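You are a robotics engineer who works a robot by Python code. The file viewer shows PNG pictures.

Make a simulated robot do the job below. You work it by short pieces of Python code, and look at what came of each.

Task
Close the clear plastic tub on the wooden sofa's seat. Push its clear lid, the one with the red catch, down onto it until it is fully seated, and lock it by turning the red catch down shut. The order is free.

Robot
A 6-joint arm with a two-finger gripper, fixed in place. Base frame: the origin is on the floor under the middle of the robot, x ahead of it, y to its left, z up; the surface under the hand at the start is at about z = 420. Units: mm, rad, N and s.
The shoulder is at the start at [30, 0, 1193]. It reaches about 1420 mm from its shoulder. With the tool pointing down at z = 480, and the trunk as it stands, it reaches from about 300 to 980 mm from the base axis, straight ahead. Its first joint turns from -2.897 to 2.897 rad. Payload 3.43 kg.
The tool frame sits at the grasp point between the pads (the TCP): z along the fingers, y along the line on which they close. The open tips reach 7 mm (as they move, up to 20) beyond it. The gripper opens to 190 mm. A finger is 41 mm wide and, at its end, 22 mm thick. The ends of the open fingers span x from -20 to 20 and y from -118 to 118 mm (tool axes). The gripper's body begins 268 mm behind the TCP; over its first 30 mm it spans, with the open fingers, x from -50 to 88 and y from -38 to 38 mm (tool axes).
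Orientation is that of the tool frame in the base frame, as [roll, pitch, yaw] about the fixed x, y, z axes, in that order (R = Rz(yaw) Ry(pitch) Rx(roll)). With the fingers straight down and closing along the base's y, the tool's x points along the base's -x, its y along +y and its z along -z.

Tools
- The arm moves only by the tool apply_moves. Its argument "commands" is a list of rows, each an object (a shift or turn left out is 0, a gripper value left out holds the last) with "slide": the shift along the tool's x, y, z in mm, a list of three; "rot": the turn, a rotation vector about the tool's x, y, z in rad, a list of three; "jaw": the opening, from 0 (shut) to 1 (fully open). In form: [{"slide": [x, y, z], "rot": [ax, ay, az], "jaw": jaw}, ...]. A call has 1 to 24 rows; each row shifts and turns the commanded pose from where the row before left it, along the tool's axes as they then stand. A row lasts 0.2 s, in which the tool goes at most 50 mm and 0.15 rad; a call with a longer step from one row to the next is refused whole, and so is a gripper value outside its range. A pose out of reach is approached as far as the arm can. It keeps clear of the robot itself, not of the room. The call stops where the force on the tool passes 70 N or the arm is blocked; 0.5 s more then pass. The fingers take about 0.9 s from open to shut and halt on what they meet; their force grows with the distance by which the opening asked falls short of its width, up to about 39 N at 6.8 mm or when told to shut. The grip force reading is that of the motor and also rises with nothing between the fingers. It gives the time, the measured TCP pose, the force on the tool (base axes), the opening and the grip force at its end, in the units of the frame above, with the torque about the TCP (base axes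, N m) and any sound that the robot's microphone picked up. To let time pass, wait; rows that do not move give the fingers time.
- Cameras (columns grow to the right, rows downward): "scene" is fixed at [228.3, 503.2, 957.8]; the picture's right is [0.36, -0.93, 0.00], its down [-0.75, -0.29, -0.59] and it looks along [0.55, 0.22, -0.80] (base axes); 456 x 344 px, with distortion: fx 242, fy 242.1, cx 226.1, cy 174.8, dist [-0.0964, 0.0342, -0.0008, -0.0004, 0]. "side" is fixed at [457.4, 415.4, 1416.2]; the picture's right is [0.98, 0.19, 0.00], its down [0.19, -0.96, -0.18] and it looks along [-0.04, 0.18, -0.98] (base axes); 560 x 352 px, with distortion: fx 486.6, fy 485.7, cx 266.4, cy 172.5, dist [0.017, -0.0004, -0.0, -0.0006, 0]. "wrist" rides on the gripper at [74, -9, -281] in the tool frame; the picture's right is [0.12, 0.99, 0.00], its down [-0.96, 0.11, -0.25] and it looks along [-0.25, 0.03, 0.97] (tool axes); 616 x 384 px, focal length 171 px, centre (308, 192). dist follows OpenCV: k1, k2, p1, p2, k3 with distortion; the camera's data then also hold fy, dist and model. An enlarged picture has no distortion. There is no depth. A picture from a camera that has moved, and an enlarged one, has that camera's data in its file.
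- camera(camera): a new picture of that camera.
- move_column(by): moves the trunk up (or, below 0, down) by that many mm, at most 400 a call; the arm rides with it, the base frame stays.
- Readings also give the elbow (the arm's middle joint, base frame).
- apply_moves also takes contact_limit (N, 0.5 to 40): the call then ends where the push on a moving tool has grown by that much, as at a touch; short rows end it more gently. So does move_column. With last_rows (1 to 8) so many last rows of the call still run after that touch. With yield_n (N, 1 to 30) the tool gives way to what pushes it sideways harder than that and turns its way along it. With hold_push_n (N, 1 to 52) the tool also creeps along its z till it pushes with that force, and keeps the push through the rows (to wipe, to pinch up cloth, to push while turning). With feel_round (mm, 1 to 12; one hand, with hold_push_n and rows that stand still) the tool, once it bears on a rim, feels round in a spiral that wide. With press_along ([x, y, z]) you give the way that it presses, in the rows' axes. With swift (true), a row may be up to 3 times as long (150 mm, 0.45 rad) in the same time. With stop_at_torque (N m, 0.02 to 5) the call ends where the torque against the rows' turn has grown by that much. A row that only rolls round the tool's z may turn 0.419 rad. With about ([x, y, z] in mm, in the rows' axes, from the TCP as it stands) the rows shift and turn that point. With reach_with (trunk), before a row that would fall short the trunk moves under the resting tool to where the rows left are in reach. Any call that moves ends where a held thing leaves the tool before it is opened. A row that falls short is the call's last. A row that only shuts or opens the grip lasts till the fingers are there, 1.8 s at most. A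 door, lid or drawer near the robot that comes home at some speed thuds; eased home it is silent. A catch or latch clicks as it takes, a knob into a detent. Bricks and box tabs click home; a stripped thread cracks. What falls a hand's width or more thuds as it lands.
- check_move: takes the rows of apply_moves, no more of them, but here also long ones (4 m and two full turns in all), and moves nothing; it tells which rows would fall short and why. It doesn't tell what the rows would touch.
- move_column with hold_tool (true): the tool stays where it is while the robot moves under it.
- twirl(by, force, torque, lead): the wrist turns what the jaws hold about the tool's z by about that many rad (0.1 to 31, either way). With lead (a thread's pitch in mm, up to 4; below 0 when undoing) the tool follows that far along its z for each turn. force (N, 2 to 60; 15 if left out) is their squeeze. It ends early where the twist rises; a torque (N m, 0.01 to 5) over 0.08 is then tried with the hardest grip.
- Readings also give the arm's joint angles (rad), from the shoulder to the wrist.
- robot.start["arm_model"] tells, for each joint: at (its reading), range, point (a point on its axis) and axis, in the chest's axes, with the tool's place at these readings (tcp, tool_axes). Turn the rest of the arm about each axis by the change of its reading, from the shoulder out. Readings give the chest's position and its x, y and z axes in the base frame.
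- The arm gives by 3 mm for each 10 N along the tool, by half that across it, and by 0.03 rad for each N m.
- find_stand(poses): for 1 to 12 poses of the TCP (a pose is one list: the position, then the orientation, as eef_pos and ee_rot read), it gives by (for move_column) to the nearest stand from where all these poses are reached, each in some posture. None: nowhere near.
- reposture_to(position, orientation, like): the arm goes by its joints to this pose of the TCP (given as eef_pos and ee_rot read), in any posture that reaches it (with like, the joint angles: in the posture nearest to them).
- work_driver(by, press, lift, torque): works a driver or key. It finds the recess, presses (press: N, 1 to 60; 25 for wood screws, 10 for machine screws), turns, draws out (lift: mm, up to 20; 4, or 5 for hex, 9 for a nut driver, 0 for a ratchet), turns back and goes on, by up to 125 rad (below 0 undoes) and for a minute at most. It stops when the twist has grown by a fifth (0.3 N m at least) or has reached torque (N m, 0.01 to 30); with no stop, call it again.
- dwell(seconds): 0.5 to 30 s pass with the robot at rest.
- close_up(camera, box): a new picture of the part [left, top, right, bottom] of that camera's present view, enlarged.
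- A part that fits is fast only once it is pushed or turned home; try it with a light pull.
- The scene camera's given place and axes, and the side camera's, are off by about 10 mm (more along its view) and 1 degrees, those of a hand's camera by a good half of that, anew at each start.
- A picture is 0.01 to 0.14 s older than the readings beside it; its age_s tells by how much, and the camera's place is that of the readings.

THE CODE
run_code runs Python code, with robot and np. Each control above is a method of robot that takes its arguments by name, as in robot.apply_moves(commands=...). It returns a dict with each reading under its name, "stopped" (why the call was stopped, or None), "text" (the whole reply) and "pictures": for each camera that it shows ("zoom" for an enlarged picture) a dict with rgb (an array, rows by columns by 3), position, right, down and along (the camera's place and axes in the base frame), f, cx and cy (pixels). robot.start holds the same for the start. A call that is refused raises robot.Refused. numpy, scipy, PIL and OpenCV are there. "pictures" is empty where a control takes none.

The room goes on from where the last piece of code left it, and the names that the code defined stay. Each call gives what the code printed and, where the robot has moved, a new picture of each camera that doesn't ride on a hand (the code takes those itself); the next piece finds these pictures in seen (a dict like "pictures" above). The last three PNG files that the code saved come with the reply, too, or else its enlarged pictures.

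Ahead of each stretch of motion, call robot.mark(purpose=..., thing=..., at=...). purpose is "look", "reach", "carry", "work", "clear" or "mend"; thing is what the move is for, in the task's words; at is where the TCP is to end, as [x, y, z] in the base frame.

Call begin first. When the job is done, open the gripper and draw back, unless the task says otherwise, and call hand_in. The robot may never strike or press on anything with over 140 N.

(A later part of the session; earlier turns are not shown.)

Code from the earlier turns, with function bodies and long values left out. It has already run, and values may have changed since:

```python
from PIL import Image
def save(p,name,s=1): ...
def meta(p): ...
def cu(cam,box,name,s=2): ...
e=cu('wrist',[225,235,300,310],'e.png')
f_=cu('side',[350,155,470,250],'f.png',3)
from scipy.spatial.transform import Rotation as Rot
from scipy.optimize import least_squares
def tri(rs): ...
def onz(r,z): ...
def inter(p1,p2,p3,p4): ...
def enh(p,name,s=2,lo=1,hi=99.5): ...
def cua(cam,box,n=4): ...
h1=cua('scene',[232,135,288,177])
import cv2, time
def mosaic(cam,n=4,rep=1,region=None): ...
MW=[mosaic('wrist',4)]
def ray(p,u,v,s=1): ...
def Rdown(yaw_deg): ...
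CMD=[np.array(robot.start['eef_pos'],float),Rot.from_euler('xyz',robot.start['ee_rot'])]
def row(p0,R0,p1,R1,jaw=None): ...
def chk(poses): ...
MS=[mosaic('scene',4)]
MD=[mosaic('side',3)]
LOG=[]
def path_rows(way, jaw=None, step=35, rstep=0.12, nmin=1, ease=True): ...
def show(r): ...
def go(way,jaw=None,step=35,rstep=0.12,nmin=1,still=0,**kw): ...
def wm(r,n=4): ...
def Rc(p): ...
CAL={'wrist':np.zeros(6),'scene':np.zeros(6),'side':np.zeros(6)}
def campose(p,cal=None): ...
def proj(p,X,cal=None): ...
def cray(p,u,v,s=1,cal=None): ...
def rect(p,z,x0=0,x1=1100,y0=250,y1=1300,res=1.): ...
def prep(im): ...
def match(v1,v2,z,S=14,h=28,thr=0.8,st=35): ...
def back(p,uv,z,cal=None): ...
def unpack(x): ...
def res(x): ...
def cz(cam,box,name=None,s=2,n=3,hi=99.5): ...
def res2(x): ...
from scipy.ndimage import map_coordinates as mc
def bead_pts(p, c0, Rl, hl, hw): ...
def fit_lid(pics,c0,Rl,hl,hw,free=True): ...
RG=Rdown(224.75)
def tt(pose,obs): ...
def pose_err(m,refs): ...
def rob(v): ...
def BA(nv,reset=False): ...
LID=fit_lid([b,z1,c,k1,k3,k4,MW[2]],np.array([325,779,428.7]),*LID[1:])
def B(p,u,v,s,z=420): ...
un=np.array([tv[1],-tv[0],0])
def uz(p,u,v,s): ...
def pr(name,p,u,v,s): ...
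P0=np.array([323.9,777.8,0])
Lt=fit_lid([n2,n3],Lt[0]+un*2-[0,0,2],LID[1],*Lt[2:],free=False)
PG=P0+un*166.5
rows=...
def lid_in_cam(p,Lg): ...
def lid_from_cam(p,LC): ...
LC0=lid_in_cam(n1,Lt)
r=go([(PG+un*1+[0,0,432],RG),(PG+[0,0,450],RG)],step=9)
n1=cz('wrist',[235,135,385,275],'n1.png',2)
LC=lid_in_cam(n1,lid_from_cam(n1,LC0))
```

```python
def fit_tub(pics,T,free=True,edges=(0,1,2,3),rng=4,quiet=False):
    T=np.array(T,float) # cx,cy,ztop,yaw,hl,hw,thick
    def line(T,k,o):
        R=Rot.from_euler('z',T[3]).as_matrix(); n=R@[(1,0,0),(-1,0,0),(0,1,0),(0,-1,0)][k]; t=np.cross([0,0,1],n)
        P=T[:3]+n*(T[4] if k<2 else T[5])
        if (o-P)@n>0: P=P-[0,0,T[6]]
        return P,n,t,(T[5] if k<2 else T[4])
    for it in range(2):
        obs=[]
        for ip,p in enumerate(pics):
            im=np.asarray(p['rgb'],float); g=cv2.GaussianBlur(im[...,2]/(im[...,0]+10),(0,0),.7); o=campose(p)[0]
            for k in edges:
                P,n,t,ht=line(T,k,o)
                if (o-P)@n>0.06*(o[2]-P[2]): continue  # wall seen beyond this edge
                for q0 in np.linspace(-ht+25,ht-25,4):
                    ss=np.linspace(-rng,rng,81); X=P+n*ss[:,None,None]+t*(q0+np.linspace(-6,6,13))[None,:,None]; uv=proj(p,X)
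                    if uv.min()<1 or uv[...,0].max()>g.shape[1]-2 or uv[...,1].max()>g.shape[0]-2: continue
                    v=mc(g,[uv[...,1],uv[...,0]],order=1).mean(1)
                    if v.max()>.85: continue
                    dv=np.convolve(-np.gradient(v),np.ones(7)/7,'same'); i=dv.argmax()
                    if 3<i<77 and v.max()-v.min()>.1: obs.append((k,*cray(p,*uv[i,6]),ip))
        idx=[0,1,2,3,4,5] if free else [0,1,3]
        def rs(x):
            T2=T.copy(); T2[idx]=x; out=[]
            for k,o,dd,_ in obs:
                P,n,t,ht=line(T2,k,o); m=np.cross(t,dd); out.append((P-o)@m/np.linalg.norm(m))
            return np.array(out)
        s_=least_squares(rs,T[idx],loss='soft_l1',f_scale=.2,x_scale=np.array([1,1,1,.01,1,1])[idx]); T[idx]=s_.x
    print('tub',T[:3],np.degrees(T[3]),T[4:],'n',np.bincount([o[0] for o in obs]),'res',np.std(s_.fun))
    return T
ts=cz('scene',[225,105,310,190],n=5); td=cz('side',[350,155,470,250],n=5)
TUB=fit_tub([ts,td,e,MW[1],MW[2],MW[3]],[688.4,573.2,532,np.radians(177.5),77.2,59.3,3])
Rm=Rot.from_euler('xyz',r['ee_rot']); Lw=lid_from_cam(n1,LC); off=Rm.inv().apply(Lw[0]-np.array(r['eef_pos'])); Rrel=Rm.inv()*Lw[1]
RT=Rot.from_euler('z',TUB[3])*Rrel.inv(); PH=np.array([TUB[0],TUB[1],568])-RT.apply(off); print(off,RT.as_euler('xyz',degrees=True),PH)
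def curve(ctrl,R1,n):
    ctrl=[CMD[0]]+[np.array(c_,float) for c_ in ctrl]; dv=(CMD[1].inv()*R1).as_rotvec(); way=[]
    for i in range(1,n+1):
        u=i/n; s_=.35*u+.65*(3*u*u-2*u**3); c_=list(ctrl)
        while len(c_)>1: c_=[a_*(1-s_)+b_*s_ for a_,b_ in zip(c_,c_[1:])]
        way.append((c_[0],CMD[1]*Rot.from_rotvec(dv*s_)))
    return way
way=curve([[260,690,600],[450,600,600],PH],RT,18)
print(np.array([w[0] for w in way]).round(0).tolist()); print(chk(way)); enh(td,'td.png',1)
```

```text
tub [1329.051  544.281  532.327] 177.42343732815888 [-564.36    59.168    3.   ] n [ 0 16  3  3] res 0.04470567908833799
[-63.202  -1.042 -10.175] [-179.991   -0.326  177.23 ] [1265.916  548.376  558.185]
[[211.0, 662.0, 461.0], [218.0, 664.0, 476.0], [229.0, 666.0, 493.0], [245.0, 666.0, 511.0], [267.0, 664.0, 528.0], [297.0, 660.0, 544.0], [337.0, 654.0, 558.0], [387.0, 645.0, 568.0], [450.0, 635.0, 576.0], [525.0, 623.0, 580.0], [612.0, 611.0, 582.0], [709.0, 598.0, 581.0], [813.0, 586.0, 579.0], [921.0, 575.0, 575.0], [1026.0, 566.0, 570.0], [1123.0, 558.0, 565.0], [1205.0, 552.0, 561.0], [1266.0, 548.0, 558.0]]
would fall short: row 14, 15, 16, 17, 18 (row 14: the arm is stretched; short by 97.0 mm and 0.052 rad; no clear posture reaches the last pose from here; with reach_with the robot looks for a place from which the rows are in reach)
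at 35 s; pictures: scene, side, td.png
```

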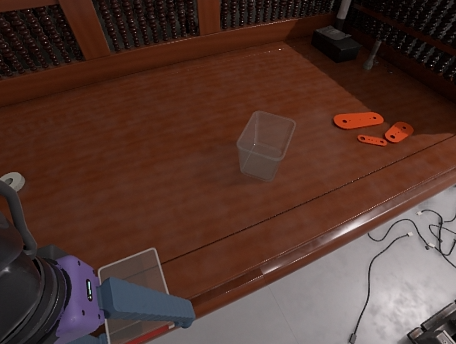

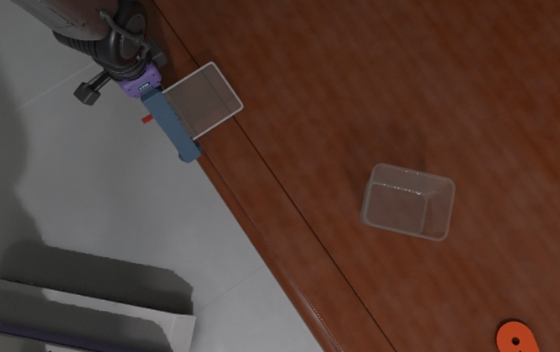

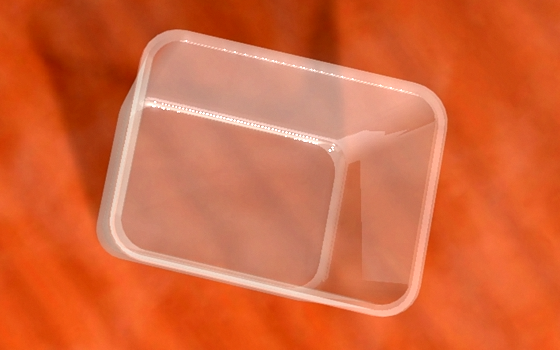

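```python
h1['cam']='scene'
T0=np.array([688.4,573.2,532.33,np.radians(177.42),77.2,59.17,3])
Rt=Rot.from_euler('z',TUB[3]); far=TUB[:3]+Rt.apply([-TUB[4],0,0]); 
for nm,p,u,v,s_,z in [('side',f_,425,180,3,532.3),('side',f_,330,660,3,532.3),('scene top edge',h1,700,515,3,532.3),('scene bottom edge',h1,700,545,3,529.3),('wrist bottom',e,470,211,2,529.3),('wrist bottom',e,750,251,2,529.3),('scene inner',h1,700,468,3,532.3)]:
    print(nm,Rt.inv().apply(B(p,u,v,s_,z)-far))
hl=77.3; T0[:3]=far+Rt.apply([hl,0,0]); T0[4]=hl
TUB=fit_tub([ts,td,e,MW[1],MW[2],MW[3]],T0,free=False)
RT=Rot.from_euler('z',TUB[3])*Rrel.inv(); PH=np.array([TUB[0],TUB[1],568])-RT.apply(off); print(off,RT.as_euler('xyz',degrees=True),PH)
way=curve([[270,700,600],[450,600,600],PH],RT,18)
print(np.array([w[0] for w in way]).round(0).tolist()); print(chk(way)); enh(td,'td.png',1)
```

```text
side [154.263 -38.959  -0.027]
side [154.027  43.392  -0.027]
scene top edge [155.644   8.419  -0.027]
scene bottom edge [156.619   9.096  -3.027]
wrist bottom [154.496  40.876  -3.027]
wrist bottom [154.381 -40.481  -3.027]
scene inner [149.952   6.516  -0.027]
tub [688.042 573.157 532.327] 177.41195015025906 [77.3  59.17  3.  ] n [ 0 16 12 12] res 0.04949525144598823
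[-63.202  -1.042 -10.175] [-179.991   -0.326  177.219] [624.909 577.265 558.185]
[[211.0, 663.0, 461.0], [219.0, 666.0, 476.0], [230.0, 668.0, 493.0], [245.0, 669.0, 511.0], [264.0, 668.0, 528.0], [286.0, 665.0, 544.0], [313.0, 659.0, 558.0], [342.0, 652.0, 568.0], [374.0, 642.0, 576.0], [408.0, 632.0, 580.0], [442.0, 621.0, 582.0], [477.0, 611.0, 581.0], [510.0, 601.0, 579.0], [541.0, 593.0, 575.0], [569.0, 587.0, 570.0], [593.0, 582.0, 565.0], [612.0, 579.0, 561.0], [625.0, 577.0, 558.0]]
every row is in reach
at 35 s; pictures: scene, side, td.png
```

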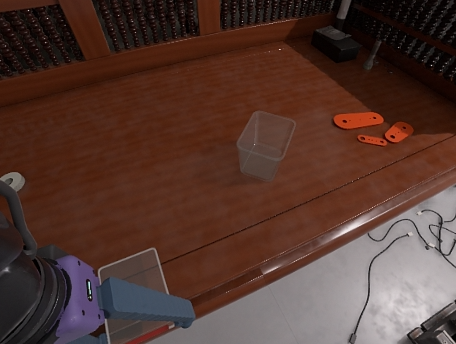

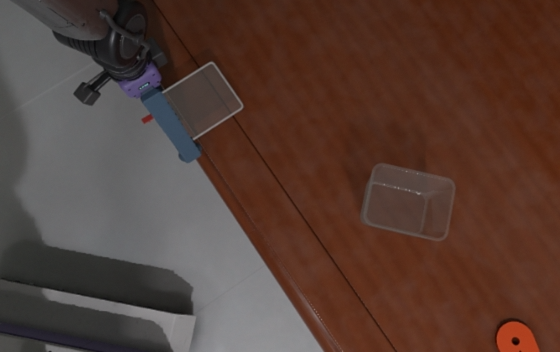

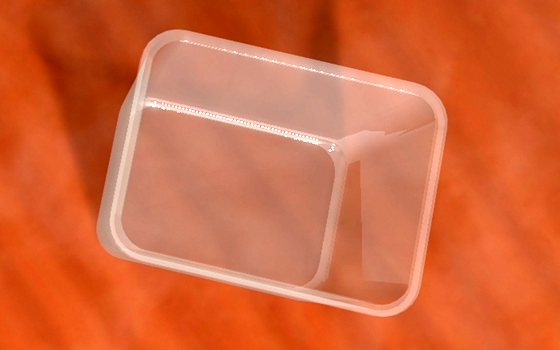

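```python
RT=Rot.from_euler('xyz',[180.1,0.1,177.25],degrees=True)
way=curve([[270,700,600],[450,600,600],PH],RT,18)
robot.mark(purpose='carry',thing='clear lid with the red catch',at=[625,577,528])
r=go(way,step=49,rstep=.149)
n1=cz('wrist',[235,135,385,275],'n1.png',2)
n2=cz('scene',[215,85,315,190],'n2.png',3)
LC=lid_in_cam(n1,lid_from_cam(n1,LC0)); print(LC[0],LC[1].as_euler('xyz',degrees=True))
```

```text
clock: 38.6 | eef_pos: [625.4, 576.1, 558.5] | ee_rot: [-3.14, 0.003, 3.091] | contact_force: [0.7, 0.0, -0.1] | moment: [0.04, -0.01, -0.02] | width: 124.8 | grip_force: 22.6 | trunk travel left (down, up): [-170.0, 270.0] | chest position: [0.8, -1.3, 1192.9]
lid [688.915 573.672 568.844] [  0.037   0.338 177.368] 77.59458978571355 59.52388852498033 n [ 6 25 19 19] res 0.08538824822376051 bead 3.625
[ -9.337  63.015 299.137] [-178.214   14.45   -83.138]
at 39 s; pictures: scene, side, n1.png, n2.png
```

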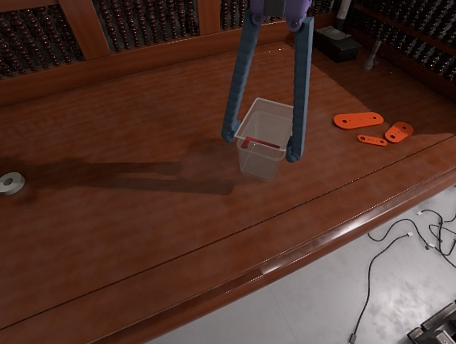

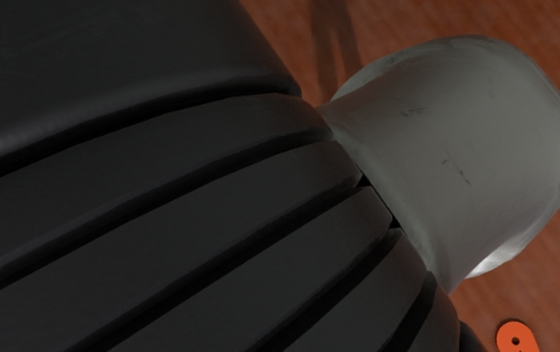

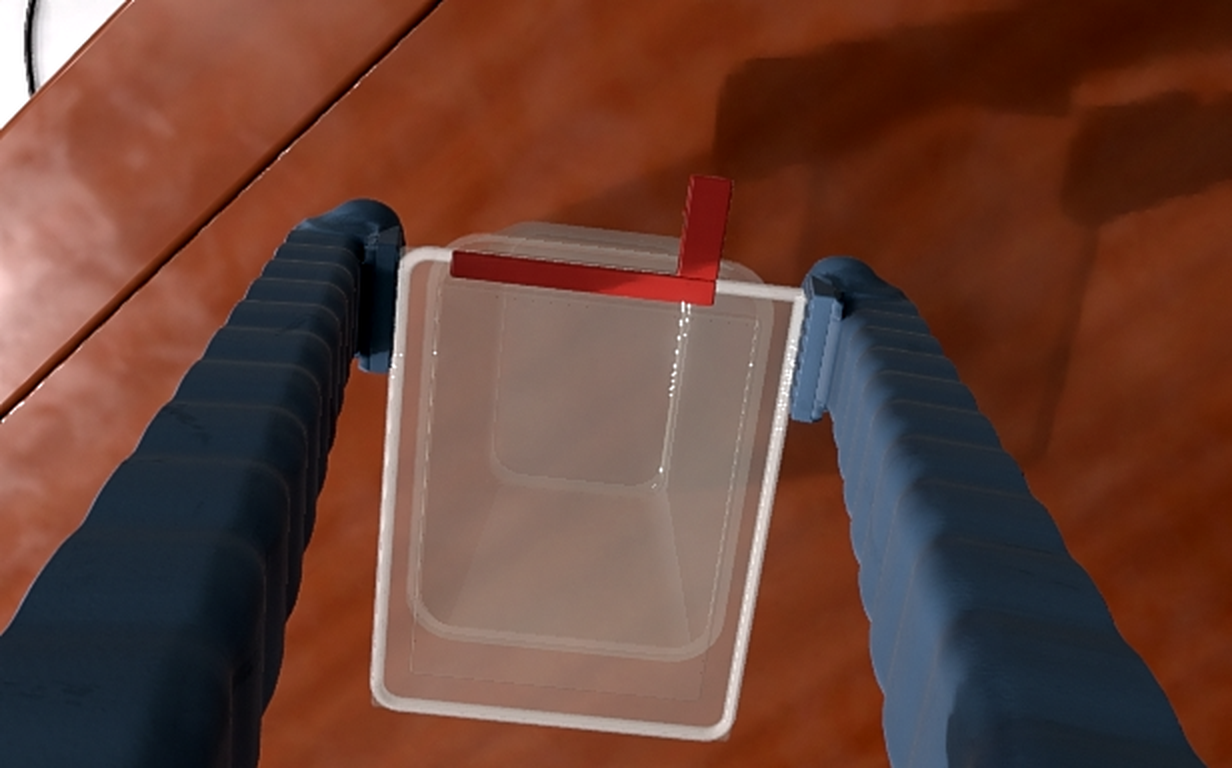

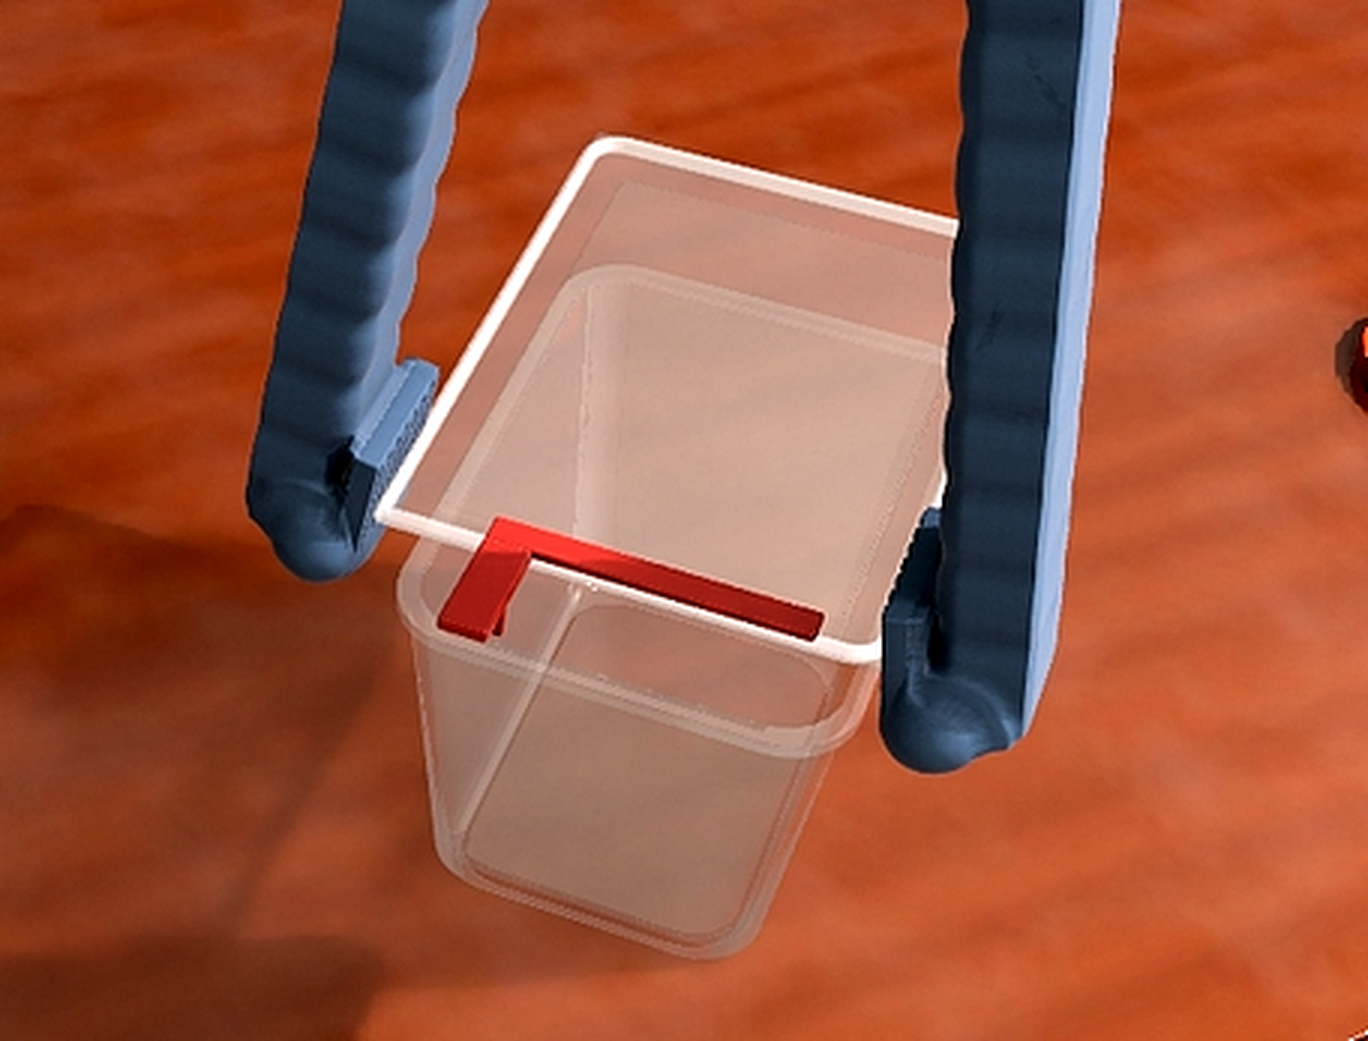

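```python
NV=[4]
def newview(r,pics=(),n=3):
    m=wm(r,n); name='w%d'%NV[0]; NV[0]+=1
    obs=[(v,match(m,v,420,S=8)) for v in (MW[0],MW[1],MS[1],MD[1])]; obs=[o for o in obs if len(o[1])]
    m['cam']=name; sv=np.array([1.5,1.5,1.5,.003,.003,.003])
    def rs(x):
        c2=dict(CAL); c2[name]=CAL['wrist']+x
        return np.concatenate([x/sv]+[rob((back(m,mm[:,0],420,c2)-back(v,mm[:,1],420))[:,:2].ravel()/.4) for v,mm in obs])
    s_=least_squares(rs,np.zeros(6),x_scale=sv); CAL[name]=CAL['wrist']+s_.x
    R=Rc(m); print(name,'n',len(s_.fun)//2,'tcp err',R@s_.x[:3]+np.cross(R@s_.x[3:],m['pose'][0]-m['position']),'rot',R@s_.x[3:],'res',np.median(np.abs(s_.fun))*.4)
    for p in pics: p['cam']=name
    return name
newview(r,[n1])
Lw=fit_lid([n1,n2],*lid_from_cam(n1,LC),free=False)
def tubrect(p,z,name,res=.2,ex=(115,80),lo=1,hi=99,marks=True):
    Rt=Rot.from_euler('z',TUB[3]); ys,xs=np.meshgrid(np.arange(ex[1],-ex[1],-res),np.arange(ex[0],-ex[0]+25,-res))
    X=np.stack([xs,ys,np.zeros_like(xs)],-1)@Rt.as_matrix().T+[TUB[0],TUB[1],z]; uv=proj(p,X).astype(np.float32)
    im=cv2.remap(np.asarray(p['rgb'],np.float32),uv[...,0],uv[...,1],cv2.INTER_CUBIC); l,h=np.percentile(im,lo),np.percentile(im,hi); im=(np.clip((im-l)/(h-l),0,1)*255).astype(np.uint8).copy()
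    if marks:
        for sx in(-1,1):
            for y in(-40,-15,15,40): cv2.line(im,(int((ex[1]-y-3)/res),int((ex[0]-sx*TUB[4])/res)),(int((ex[1]-y+3)/res),int((ex[0]-sx*TUB[4])/res)),(0,255,0),1)
            for x in(-55,-20,20,55): cv2.line(im,(int((ex[1]-sx*TUB[5])/res),int((ex[0]-x-3)/res)),(int((ex[1]-sx*TUB[5])/res),int((ex[0]-x+3)/res)),(0,255,0),1)
    Image.fromarray(im).save(name)
tubrect(n1,532.3,'t1.png')
```

```text
w4 n 451 tcp err [ 0.811 -1.804 -0.413] rot [-0.001  0.005 -0.001] res 0.16618914628504866
lid [689.664 571.802 567.475] [ -0.143   0.676 177.22 ] 77.59458978571355 59.52388852498033 n [23 26 19 36] res 0.29200223894682525 bead 3.375
at 39 s; pictures: t1.png
```

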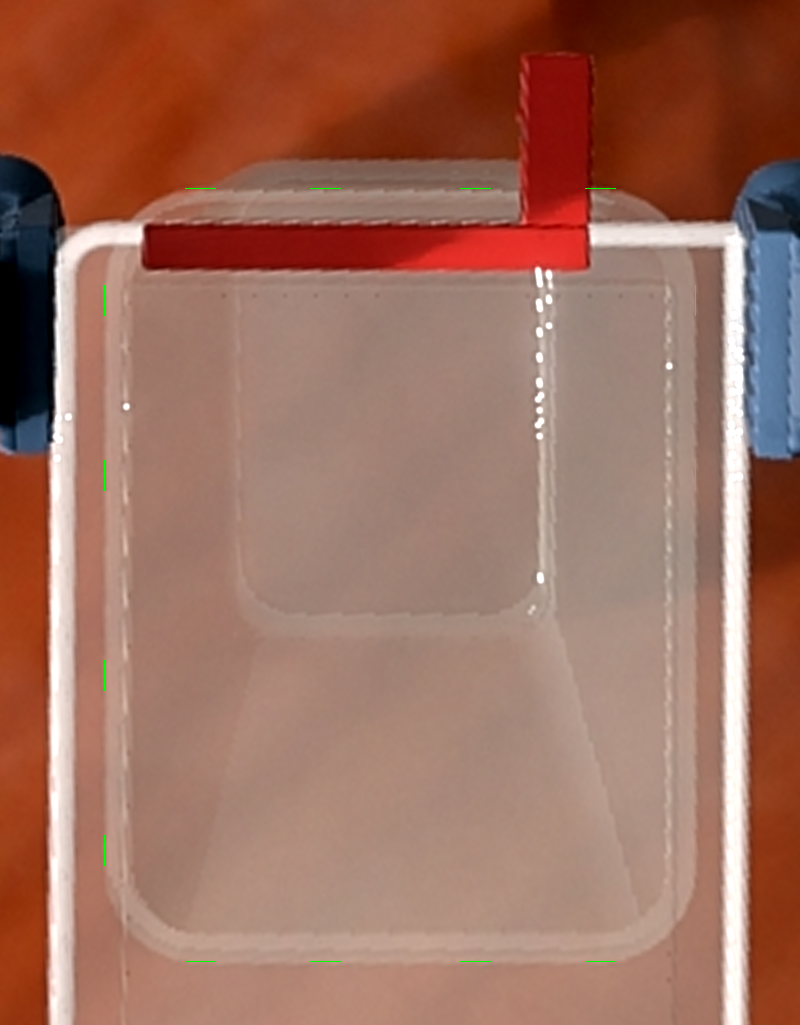

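```python
RT=Rot.from_euler('z',0.15,degrees=True)*RT
tgt=CMD[0]+[-1.2,0.7,-23.5]
r=go([(tgt,RT)],step=5,still=2)
def measure(r,names=True):
    global n1,n2
    n1=cz('wrist',[240,140,380,275],'n1.png',2); n2=cz('scene',[220,95,310,185],'n2.png',3)
    newview(r,[n1]); Lw=fit_lid([n1],*lid_from_cam(n1,LC),free=False); L2=fit_lid([n1,n2],*Lw,free=False)
    tubrect(n1,532.3,'t1.png'); return Lw
Lw=measure(r)
```

```text
clock: 40.1 | eef_pos: [625.2, 577.8, 533.5] | ee_rot: [-3.138, 0.003, 3.093] | contact_force: [0.3, -0.3, -0.5] | mean force: [-0.1, 0.06, -0.25] | moment: [0.01, -0.03, -0.01] | width: 124.8 | grip_force: 22.9 | trunk travel left (down, up): [-170.0, 270.0] | chest position: [0.6, 0.2, 1191.9]
w5 n 427 tcp err [-0.808 -1.738  0.78 ] rot [-0.003  0.002 -0.001] res 0.16888046063283615
lid [687.68  571.734 545.288] [  0.107   0.192 177.385] 77.59458978571355 59.52388852498033 n [ 6 25 19 19] res 0.08032189105196426 bead 3.25
lid [687.692 571.738 545.064] [  0.08    0.329 177.382] 77.59458978571355 59.52388852498033 n [13 29 19 36] res 0.17375602558859463 bead 3.25
at 40 s; pictures: scene, side, n1.png, n2.png, t1.png
```

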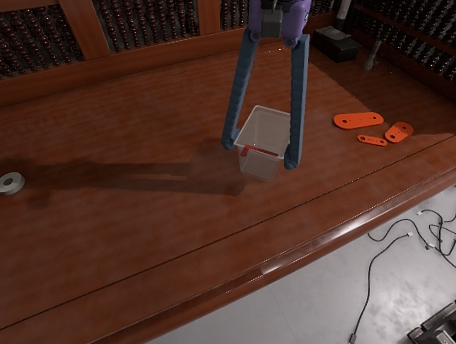

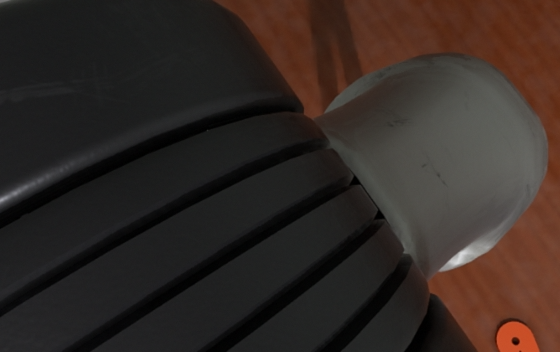

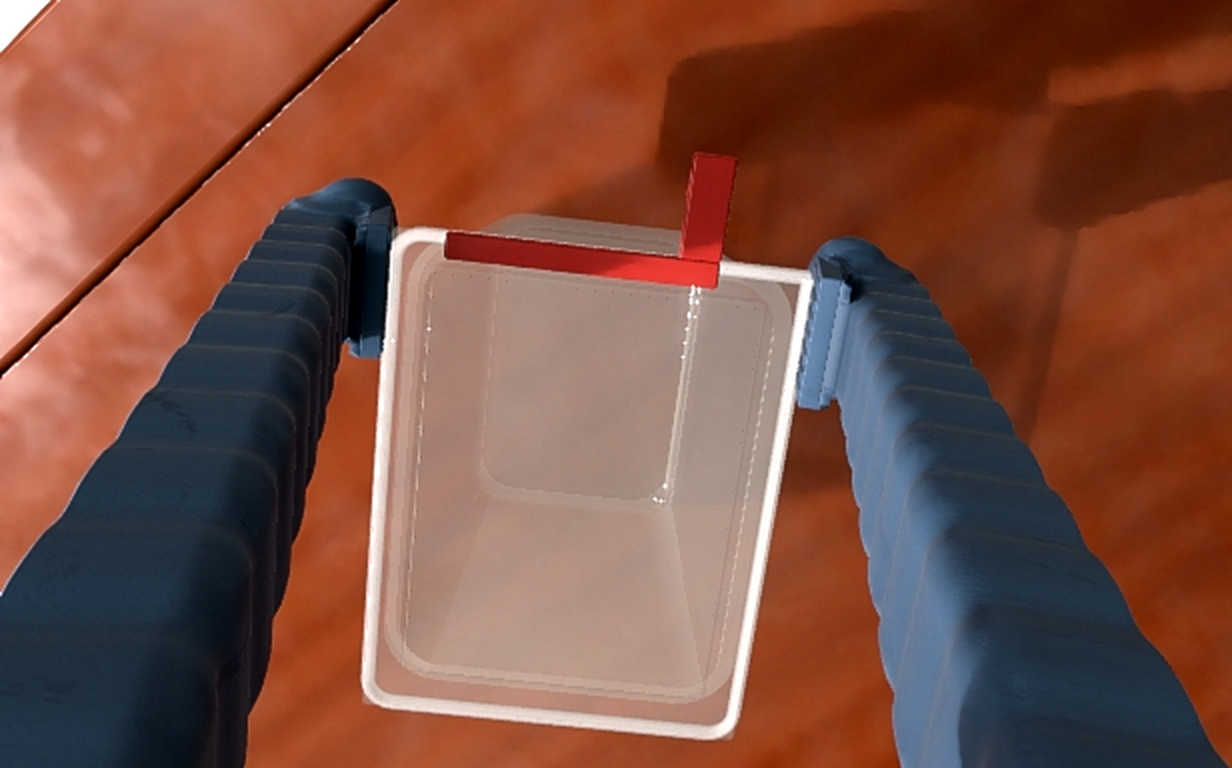

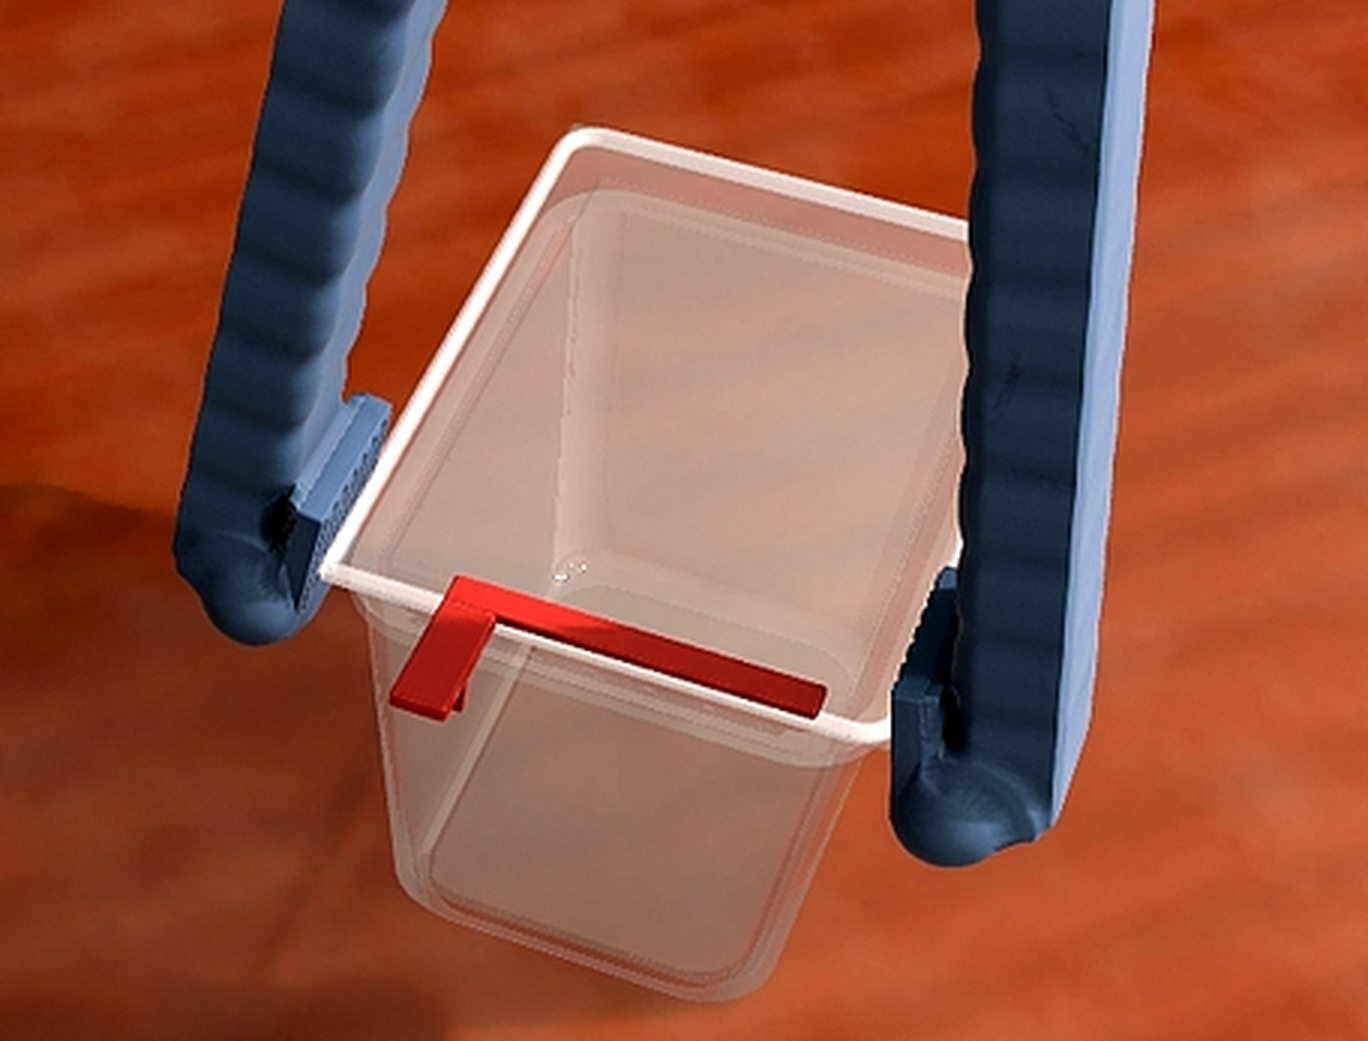

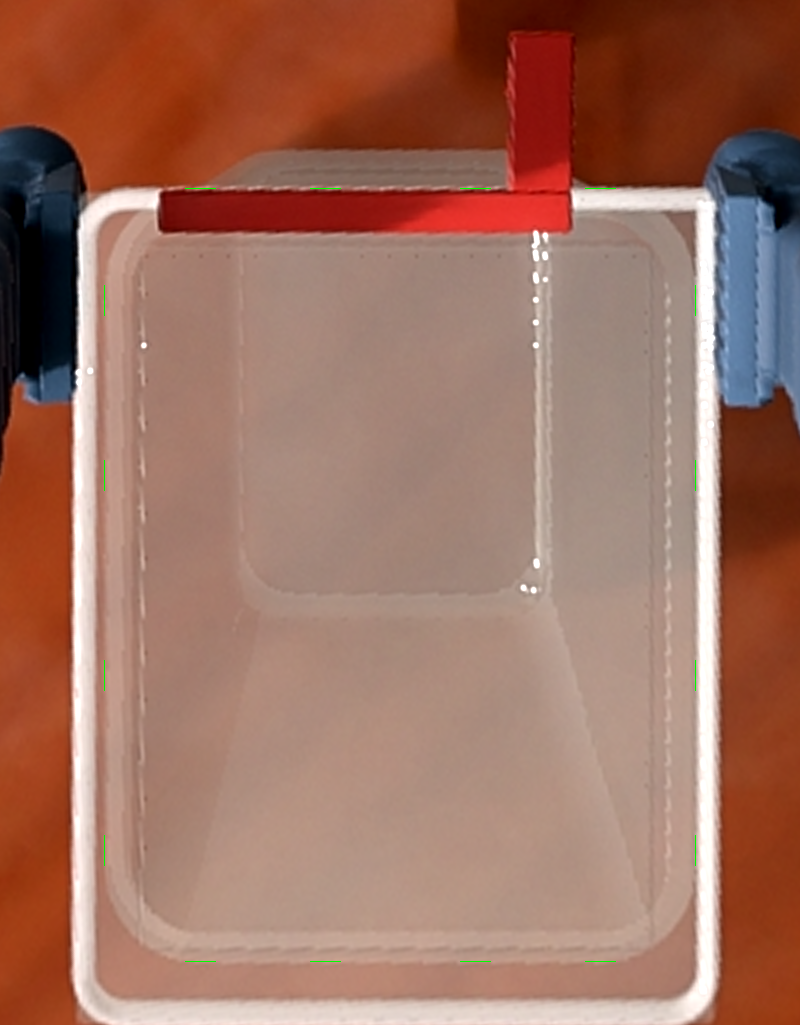

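```python
t1=CMD[0]+[0.4,1.3,-1.5]; t2=t1+[0,0,-11]
r=go([(t1,RT),(t2,RT)],step=0.9,contact_limit=4)
print(t1,t2)
Lw=measure(r)
```

```text
clock: 43.5 | eef_pos: [623.5, 579.3, 524.6] | ee_rot: [-3.14, 0.003, 3.093] | contact_force: [0.6, 0.6, 1.8] | moment: [0.03, 0.04, -0.03] | width: 124.8 | grip_force: 21.9 | trunk travel left (down, up): [-170.0, 270.0] | chest position: [0.6, 0.1, 1191.9]
[624.109 579.265 533.185] [624.109 579.265 522.185]
w6 n 422 tcp err [ 0.05  -1.601  0.777] rot [-0.001  0.002  0.001] res 0.17238798662255858
lid [687.87  573.561 534.894] [  0.062   0.412 177.361] 77.59458978571355 59.52388852498033 n [ 6 21 19 19] res 0.08464106587087122 bead 3.5
lid [687.902 573.539 534.861] [ -0.067   0.348 177.377] 77.59458978571355 59.52388852498033 n [14 42 19 37] res 0.20988204410023276 bead 3.5
at 44 s; pictures: scene, side, n1.png, n2.png, t1.png
```

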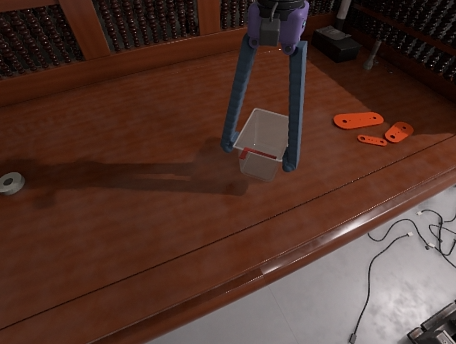

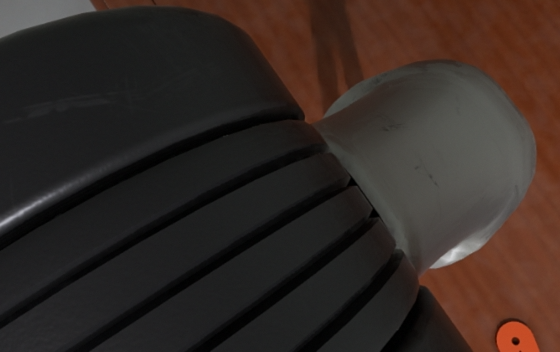

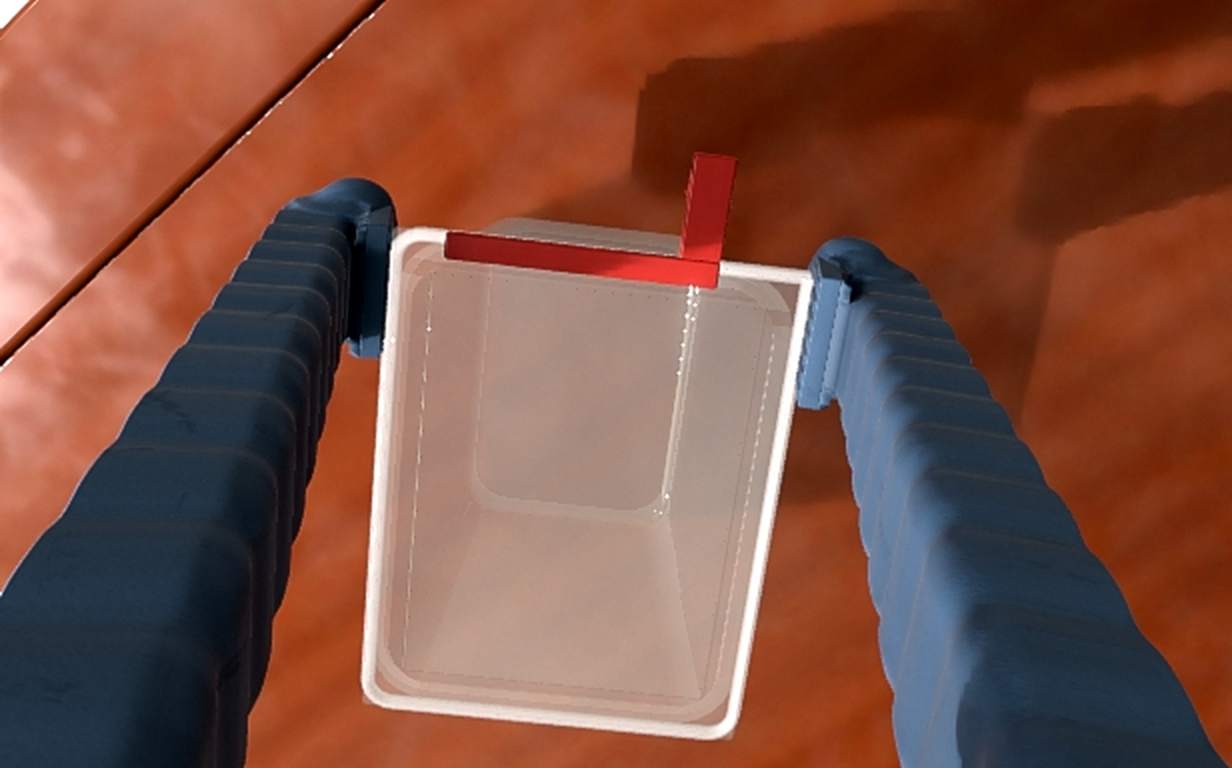

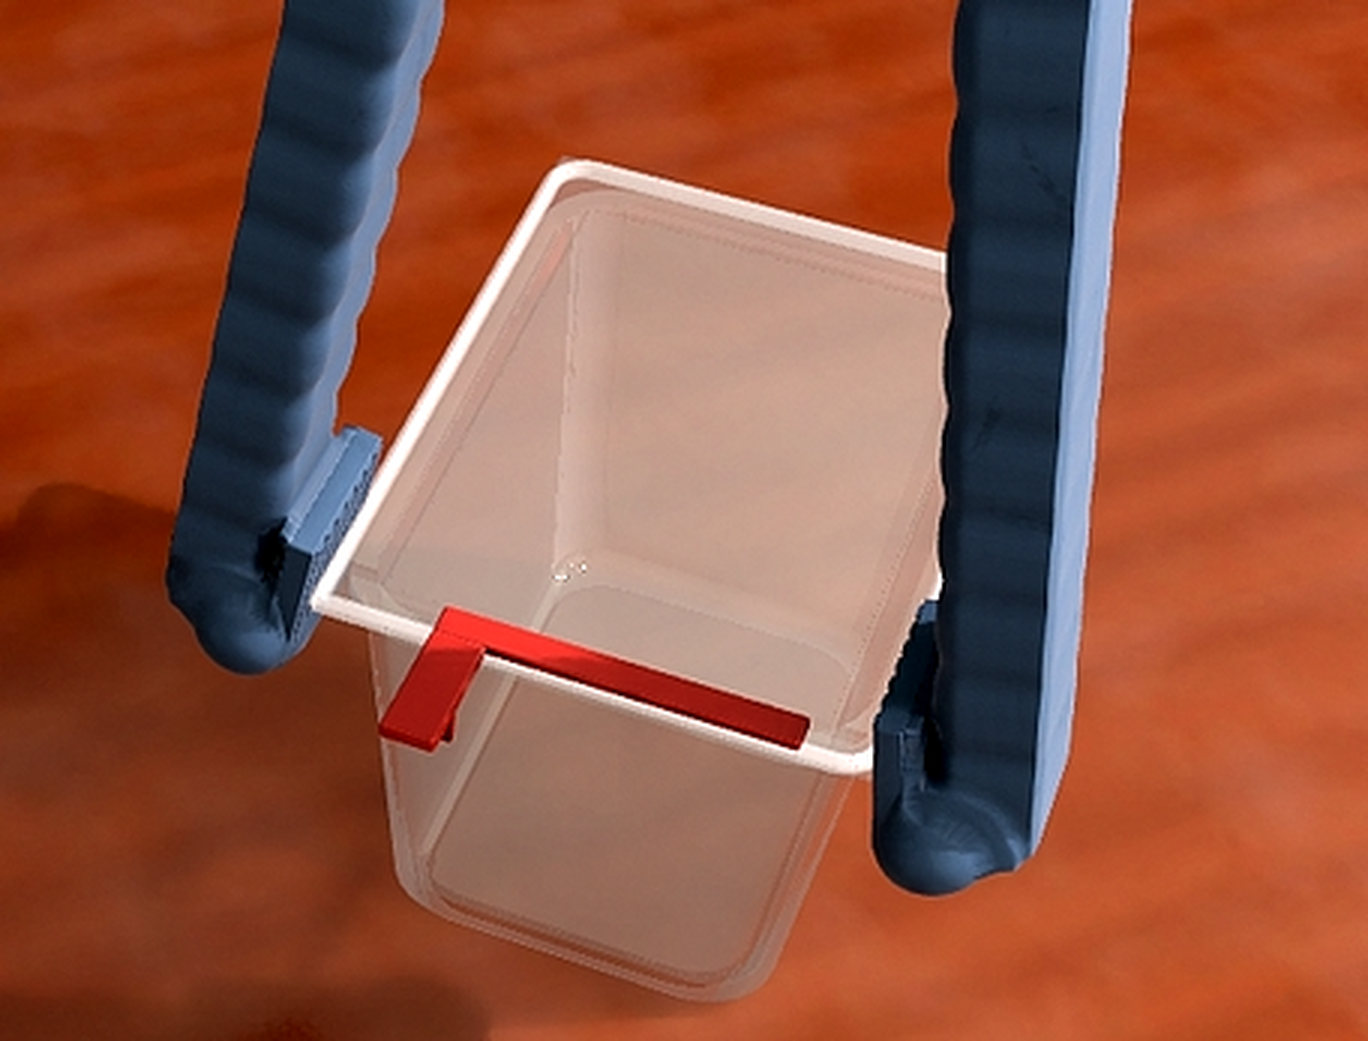

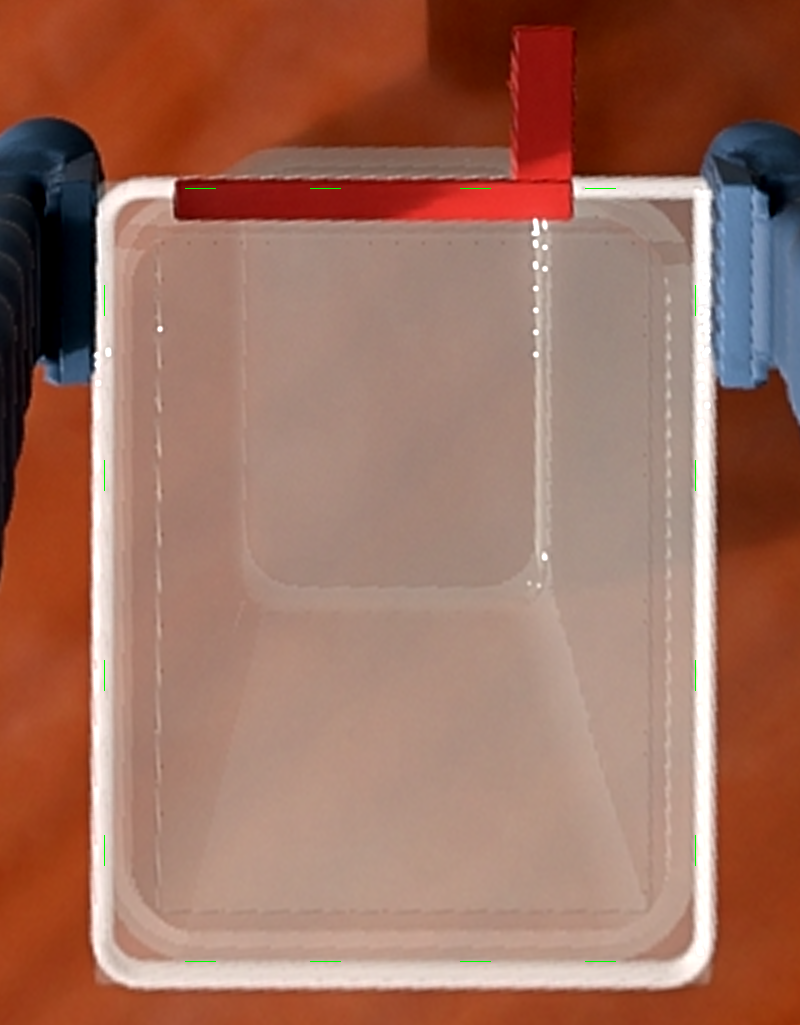

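```python
CMD[0]=np.array([624.1,579.27,524.6]); CMD[1]=RT
if not LOG[-1]['stopped']: CMD[0]=t2.copy()
print(CMD[0])
robot.mark(purpose='clear',thing='clear lid with the red catch',at=[624,579,566])
rows=[{'slide':[0,0,-0.7],'jaw':129/190},{'slide':[0,0,0],'jaw':142/190}]
r=robot.apply_moves(commands=rows); show(r); CMD[0][2]+=0.7
r=go([([624.1,579.3,566],RT)],step=14)
n1=cz('wrist',[240,130,380,265],'n1.png',2); n2=cz('scene',[220,95,310,185],'n2.png',3)
newview(r,[n1]); Lw=fit_lid([n1,n2],*Lw,free=False); n2_rest=n2
```

```text
[624.109 579.265 522.185]
clock: 44.7 | eef_pos: [624.5, 578.2, 522.6] | ee_rot: [-3.14, 0.001, 3.093] | contact_force: [0.0, -1.0, 0.5] | moment: [0.02, 0.02, -0.02] | width: 141.2 | grip_force: 0.0 | trunk travel left (down, up): [-170.0, 270.0] | chest position: [0.6, 0.2, 1191.9] | heard: snap
clock: 45.9 | eef_pos: [622.9, 577.9, 567.3] | ee_rot: [-3.14, 0.001, 3.093] | contact_force: [0.3, 0.9, 0.4] | moment: [-0.03, 0.02, -0.02] | width: 141.2 | grip_force: 0.0 | trunk travel left (down, up): [-170.0, 270.0] | chest position: [0.7, 0.2, 1191.9]
w7 n 471 tcp err [-0.098 -2.652  0.636] rot [0. 0. 0.] res 0.19951475683378617
lid [687.303 573.371 533.894] [ -0.1     0.531 177.253] 77.59458978571355 59.52388852498033 n [28 42 33 48] res 0.49507556614594195 bead 3.25
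at 46 s; pictures: scene, side, n1.png, n2.png
```

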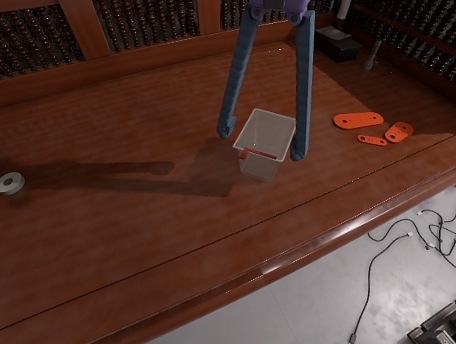

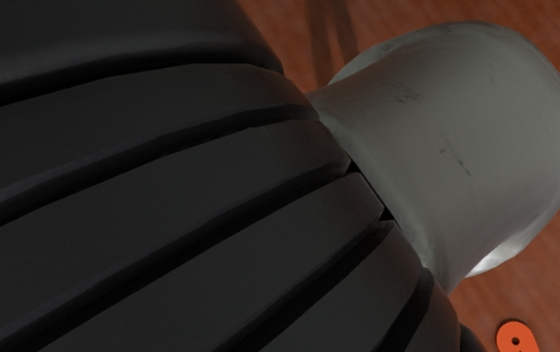

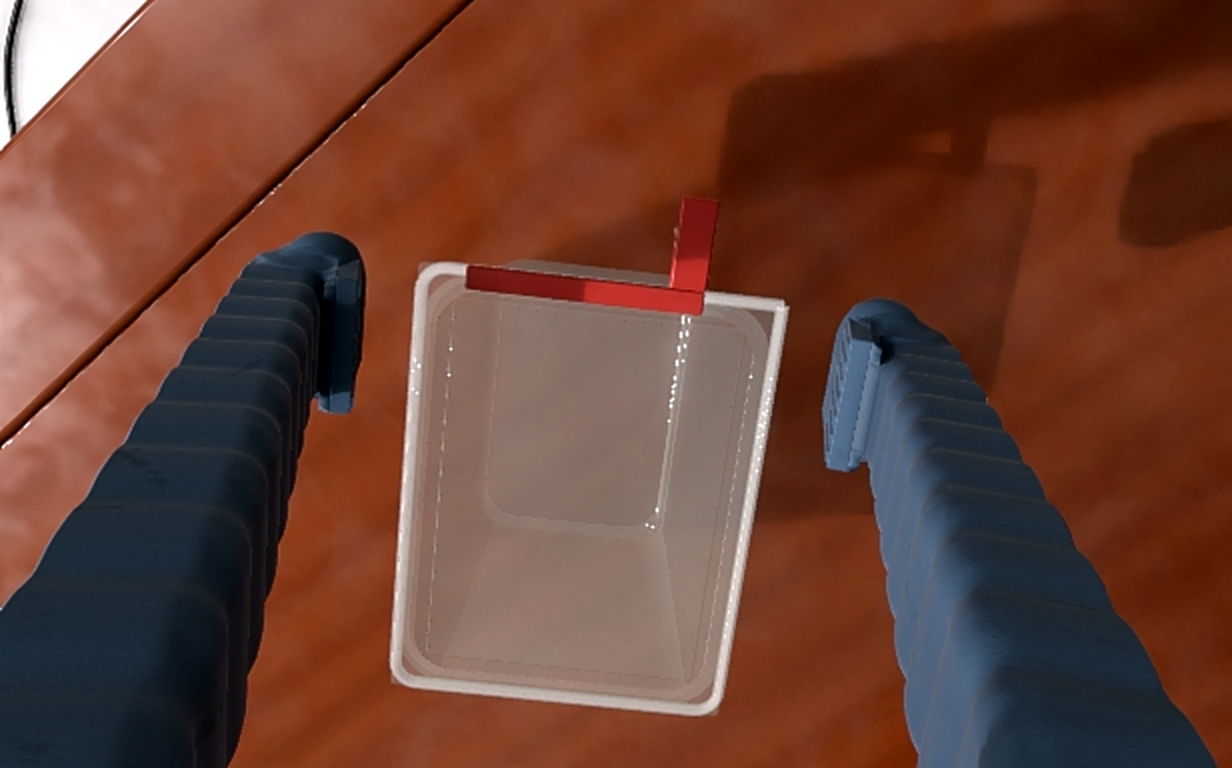

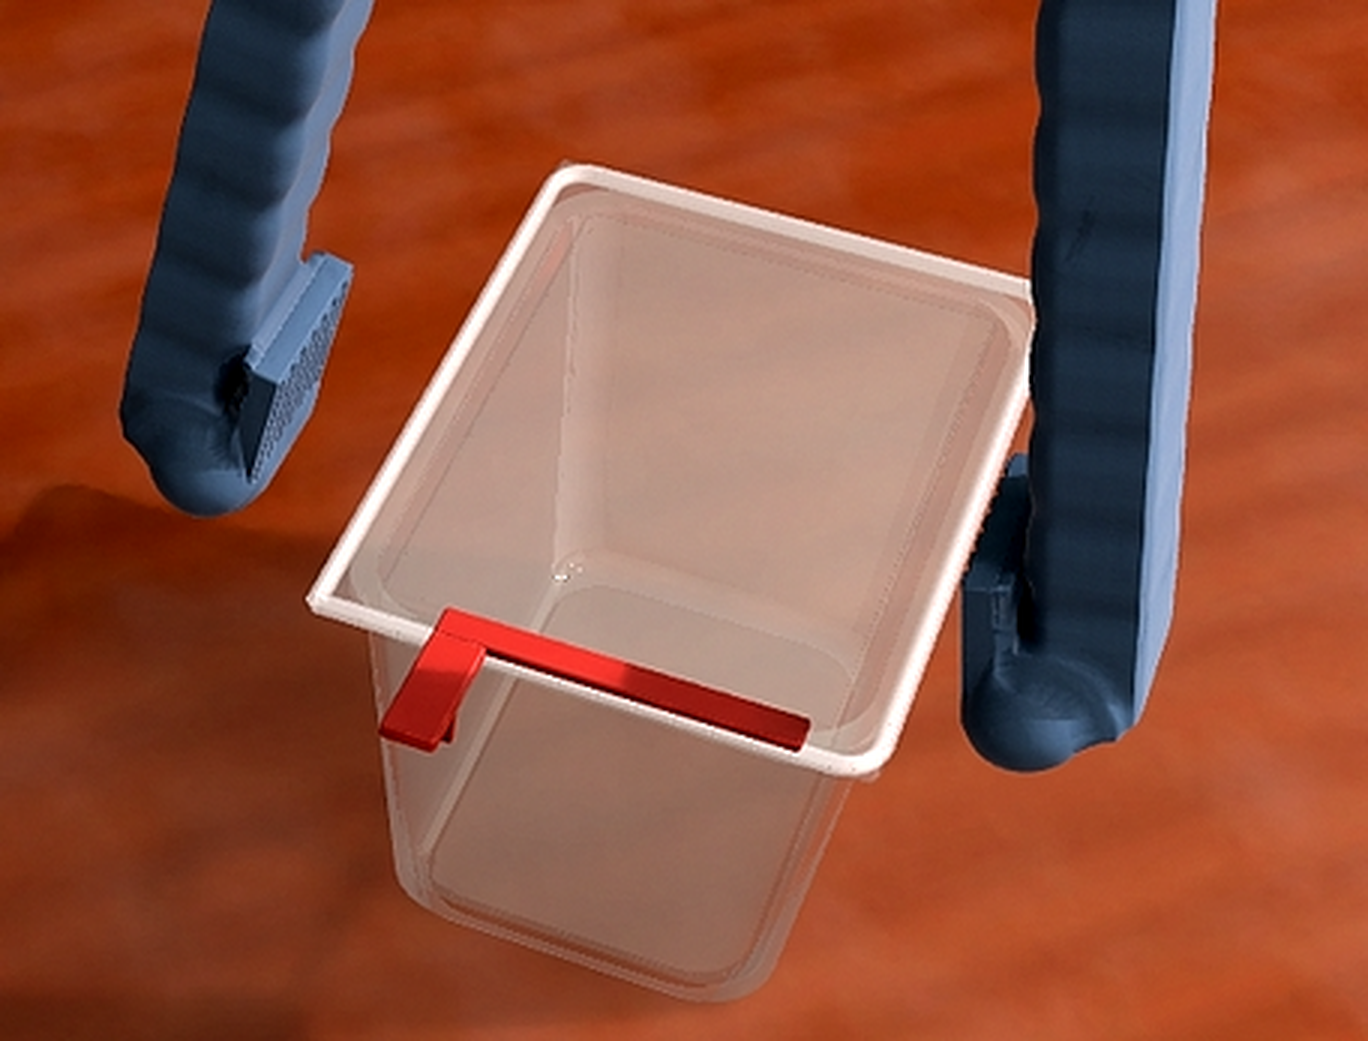

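```python
RP=Rdown(267.3)
robot.mark(purpose='work',thing='clear lid with the red catch',at=[688,574.5,553])
r=go(curve([[660,577,572],[688,574.5,568],[688,574.5,560]],RP,14),jaw=64/190,step=49,rstep=.149)
r=go([([688,574.5,542],RP)],step=1.5,contact_limit=24)
n1=cz('wrist',[225,115,395,245],'n1.png',2); n2=cz('scene',[220,95,310,185],'n2.png',3)
```

```text
clock: 49.2 | eef_pos: [687.5, 572.1, 559.6] | ee_rot: [3.139, -0.003, -1.617] | contact_force: [0.5, 0.1, 0.1] | moment: [0.04, 0.01, -0.02] | width: 63.8 | grip_force: 0.0 | trunk travel left (down, up): [-170.0, 270.0] | chest position: [0.8, 0.1, 1191.8]
clock: 52.2 | eef_pos: [687.3, 573.7, 556.2] | ee_rot: [3.14, -0.002, -1.618] | contact_force: [-0.5, 0.1, 3.7] | moment: [0.04, -0.08, -0.01] | width: 63.8 | grip_force: 0.1 | trunk travel left (down, up): [-170.0, 270.0] | chest position: [0.7, 0.0, 1191.8] | stopped in row 12: the force on the tool changed by as much as was asked; the commanded pose now lies on the row's line, as far along as the tool got
stopped: stopped in row 12: the force on the tool changed by as much as was asked; the commanded pose now lies on the row's line, as far along as the tool got
at 52 s; pictures: scene, side, n1.png, n2.png
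```

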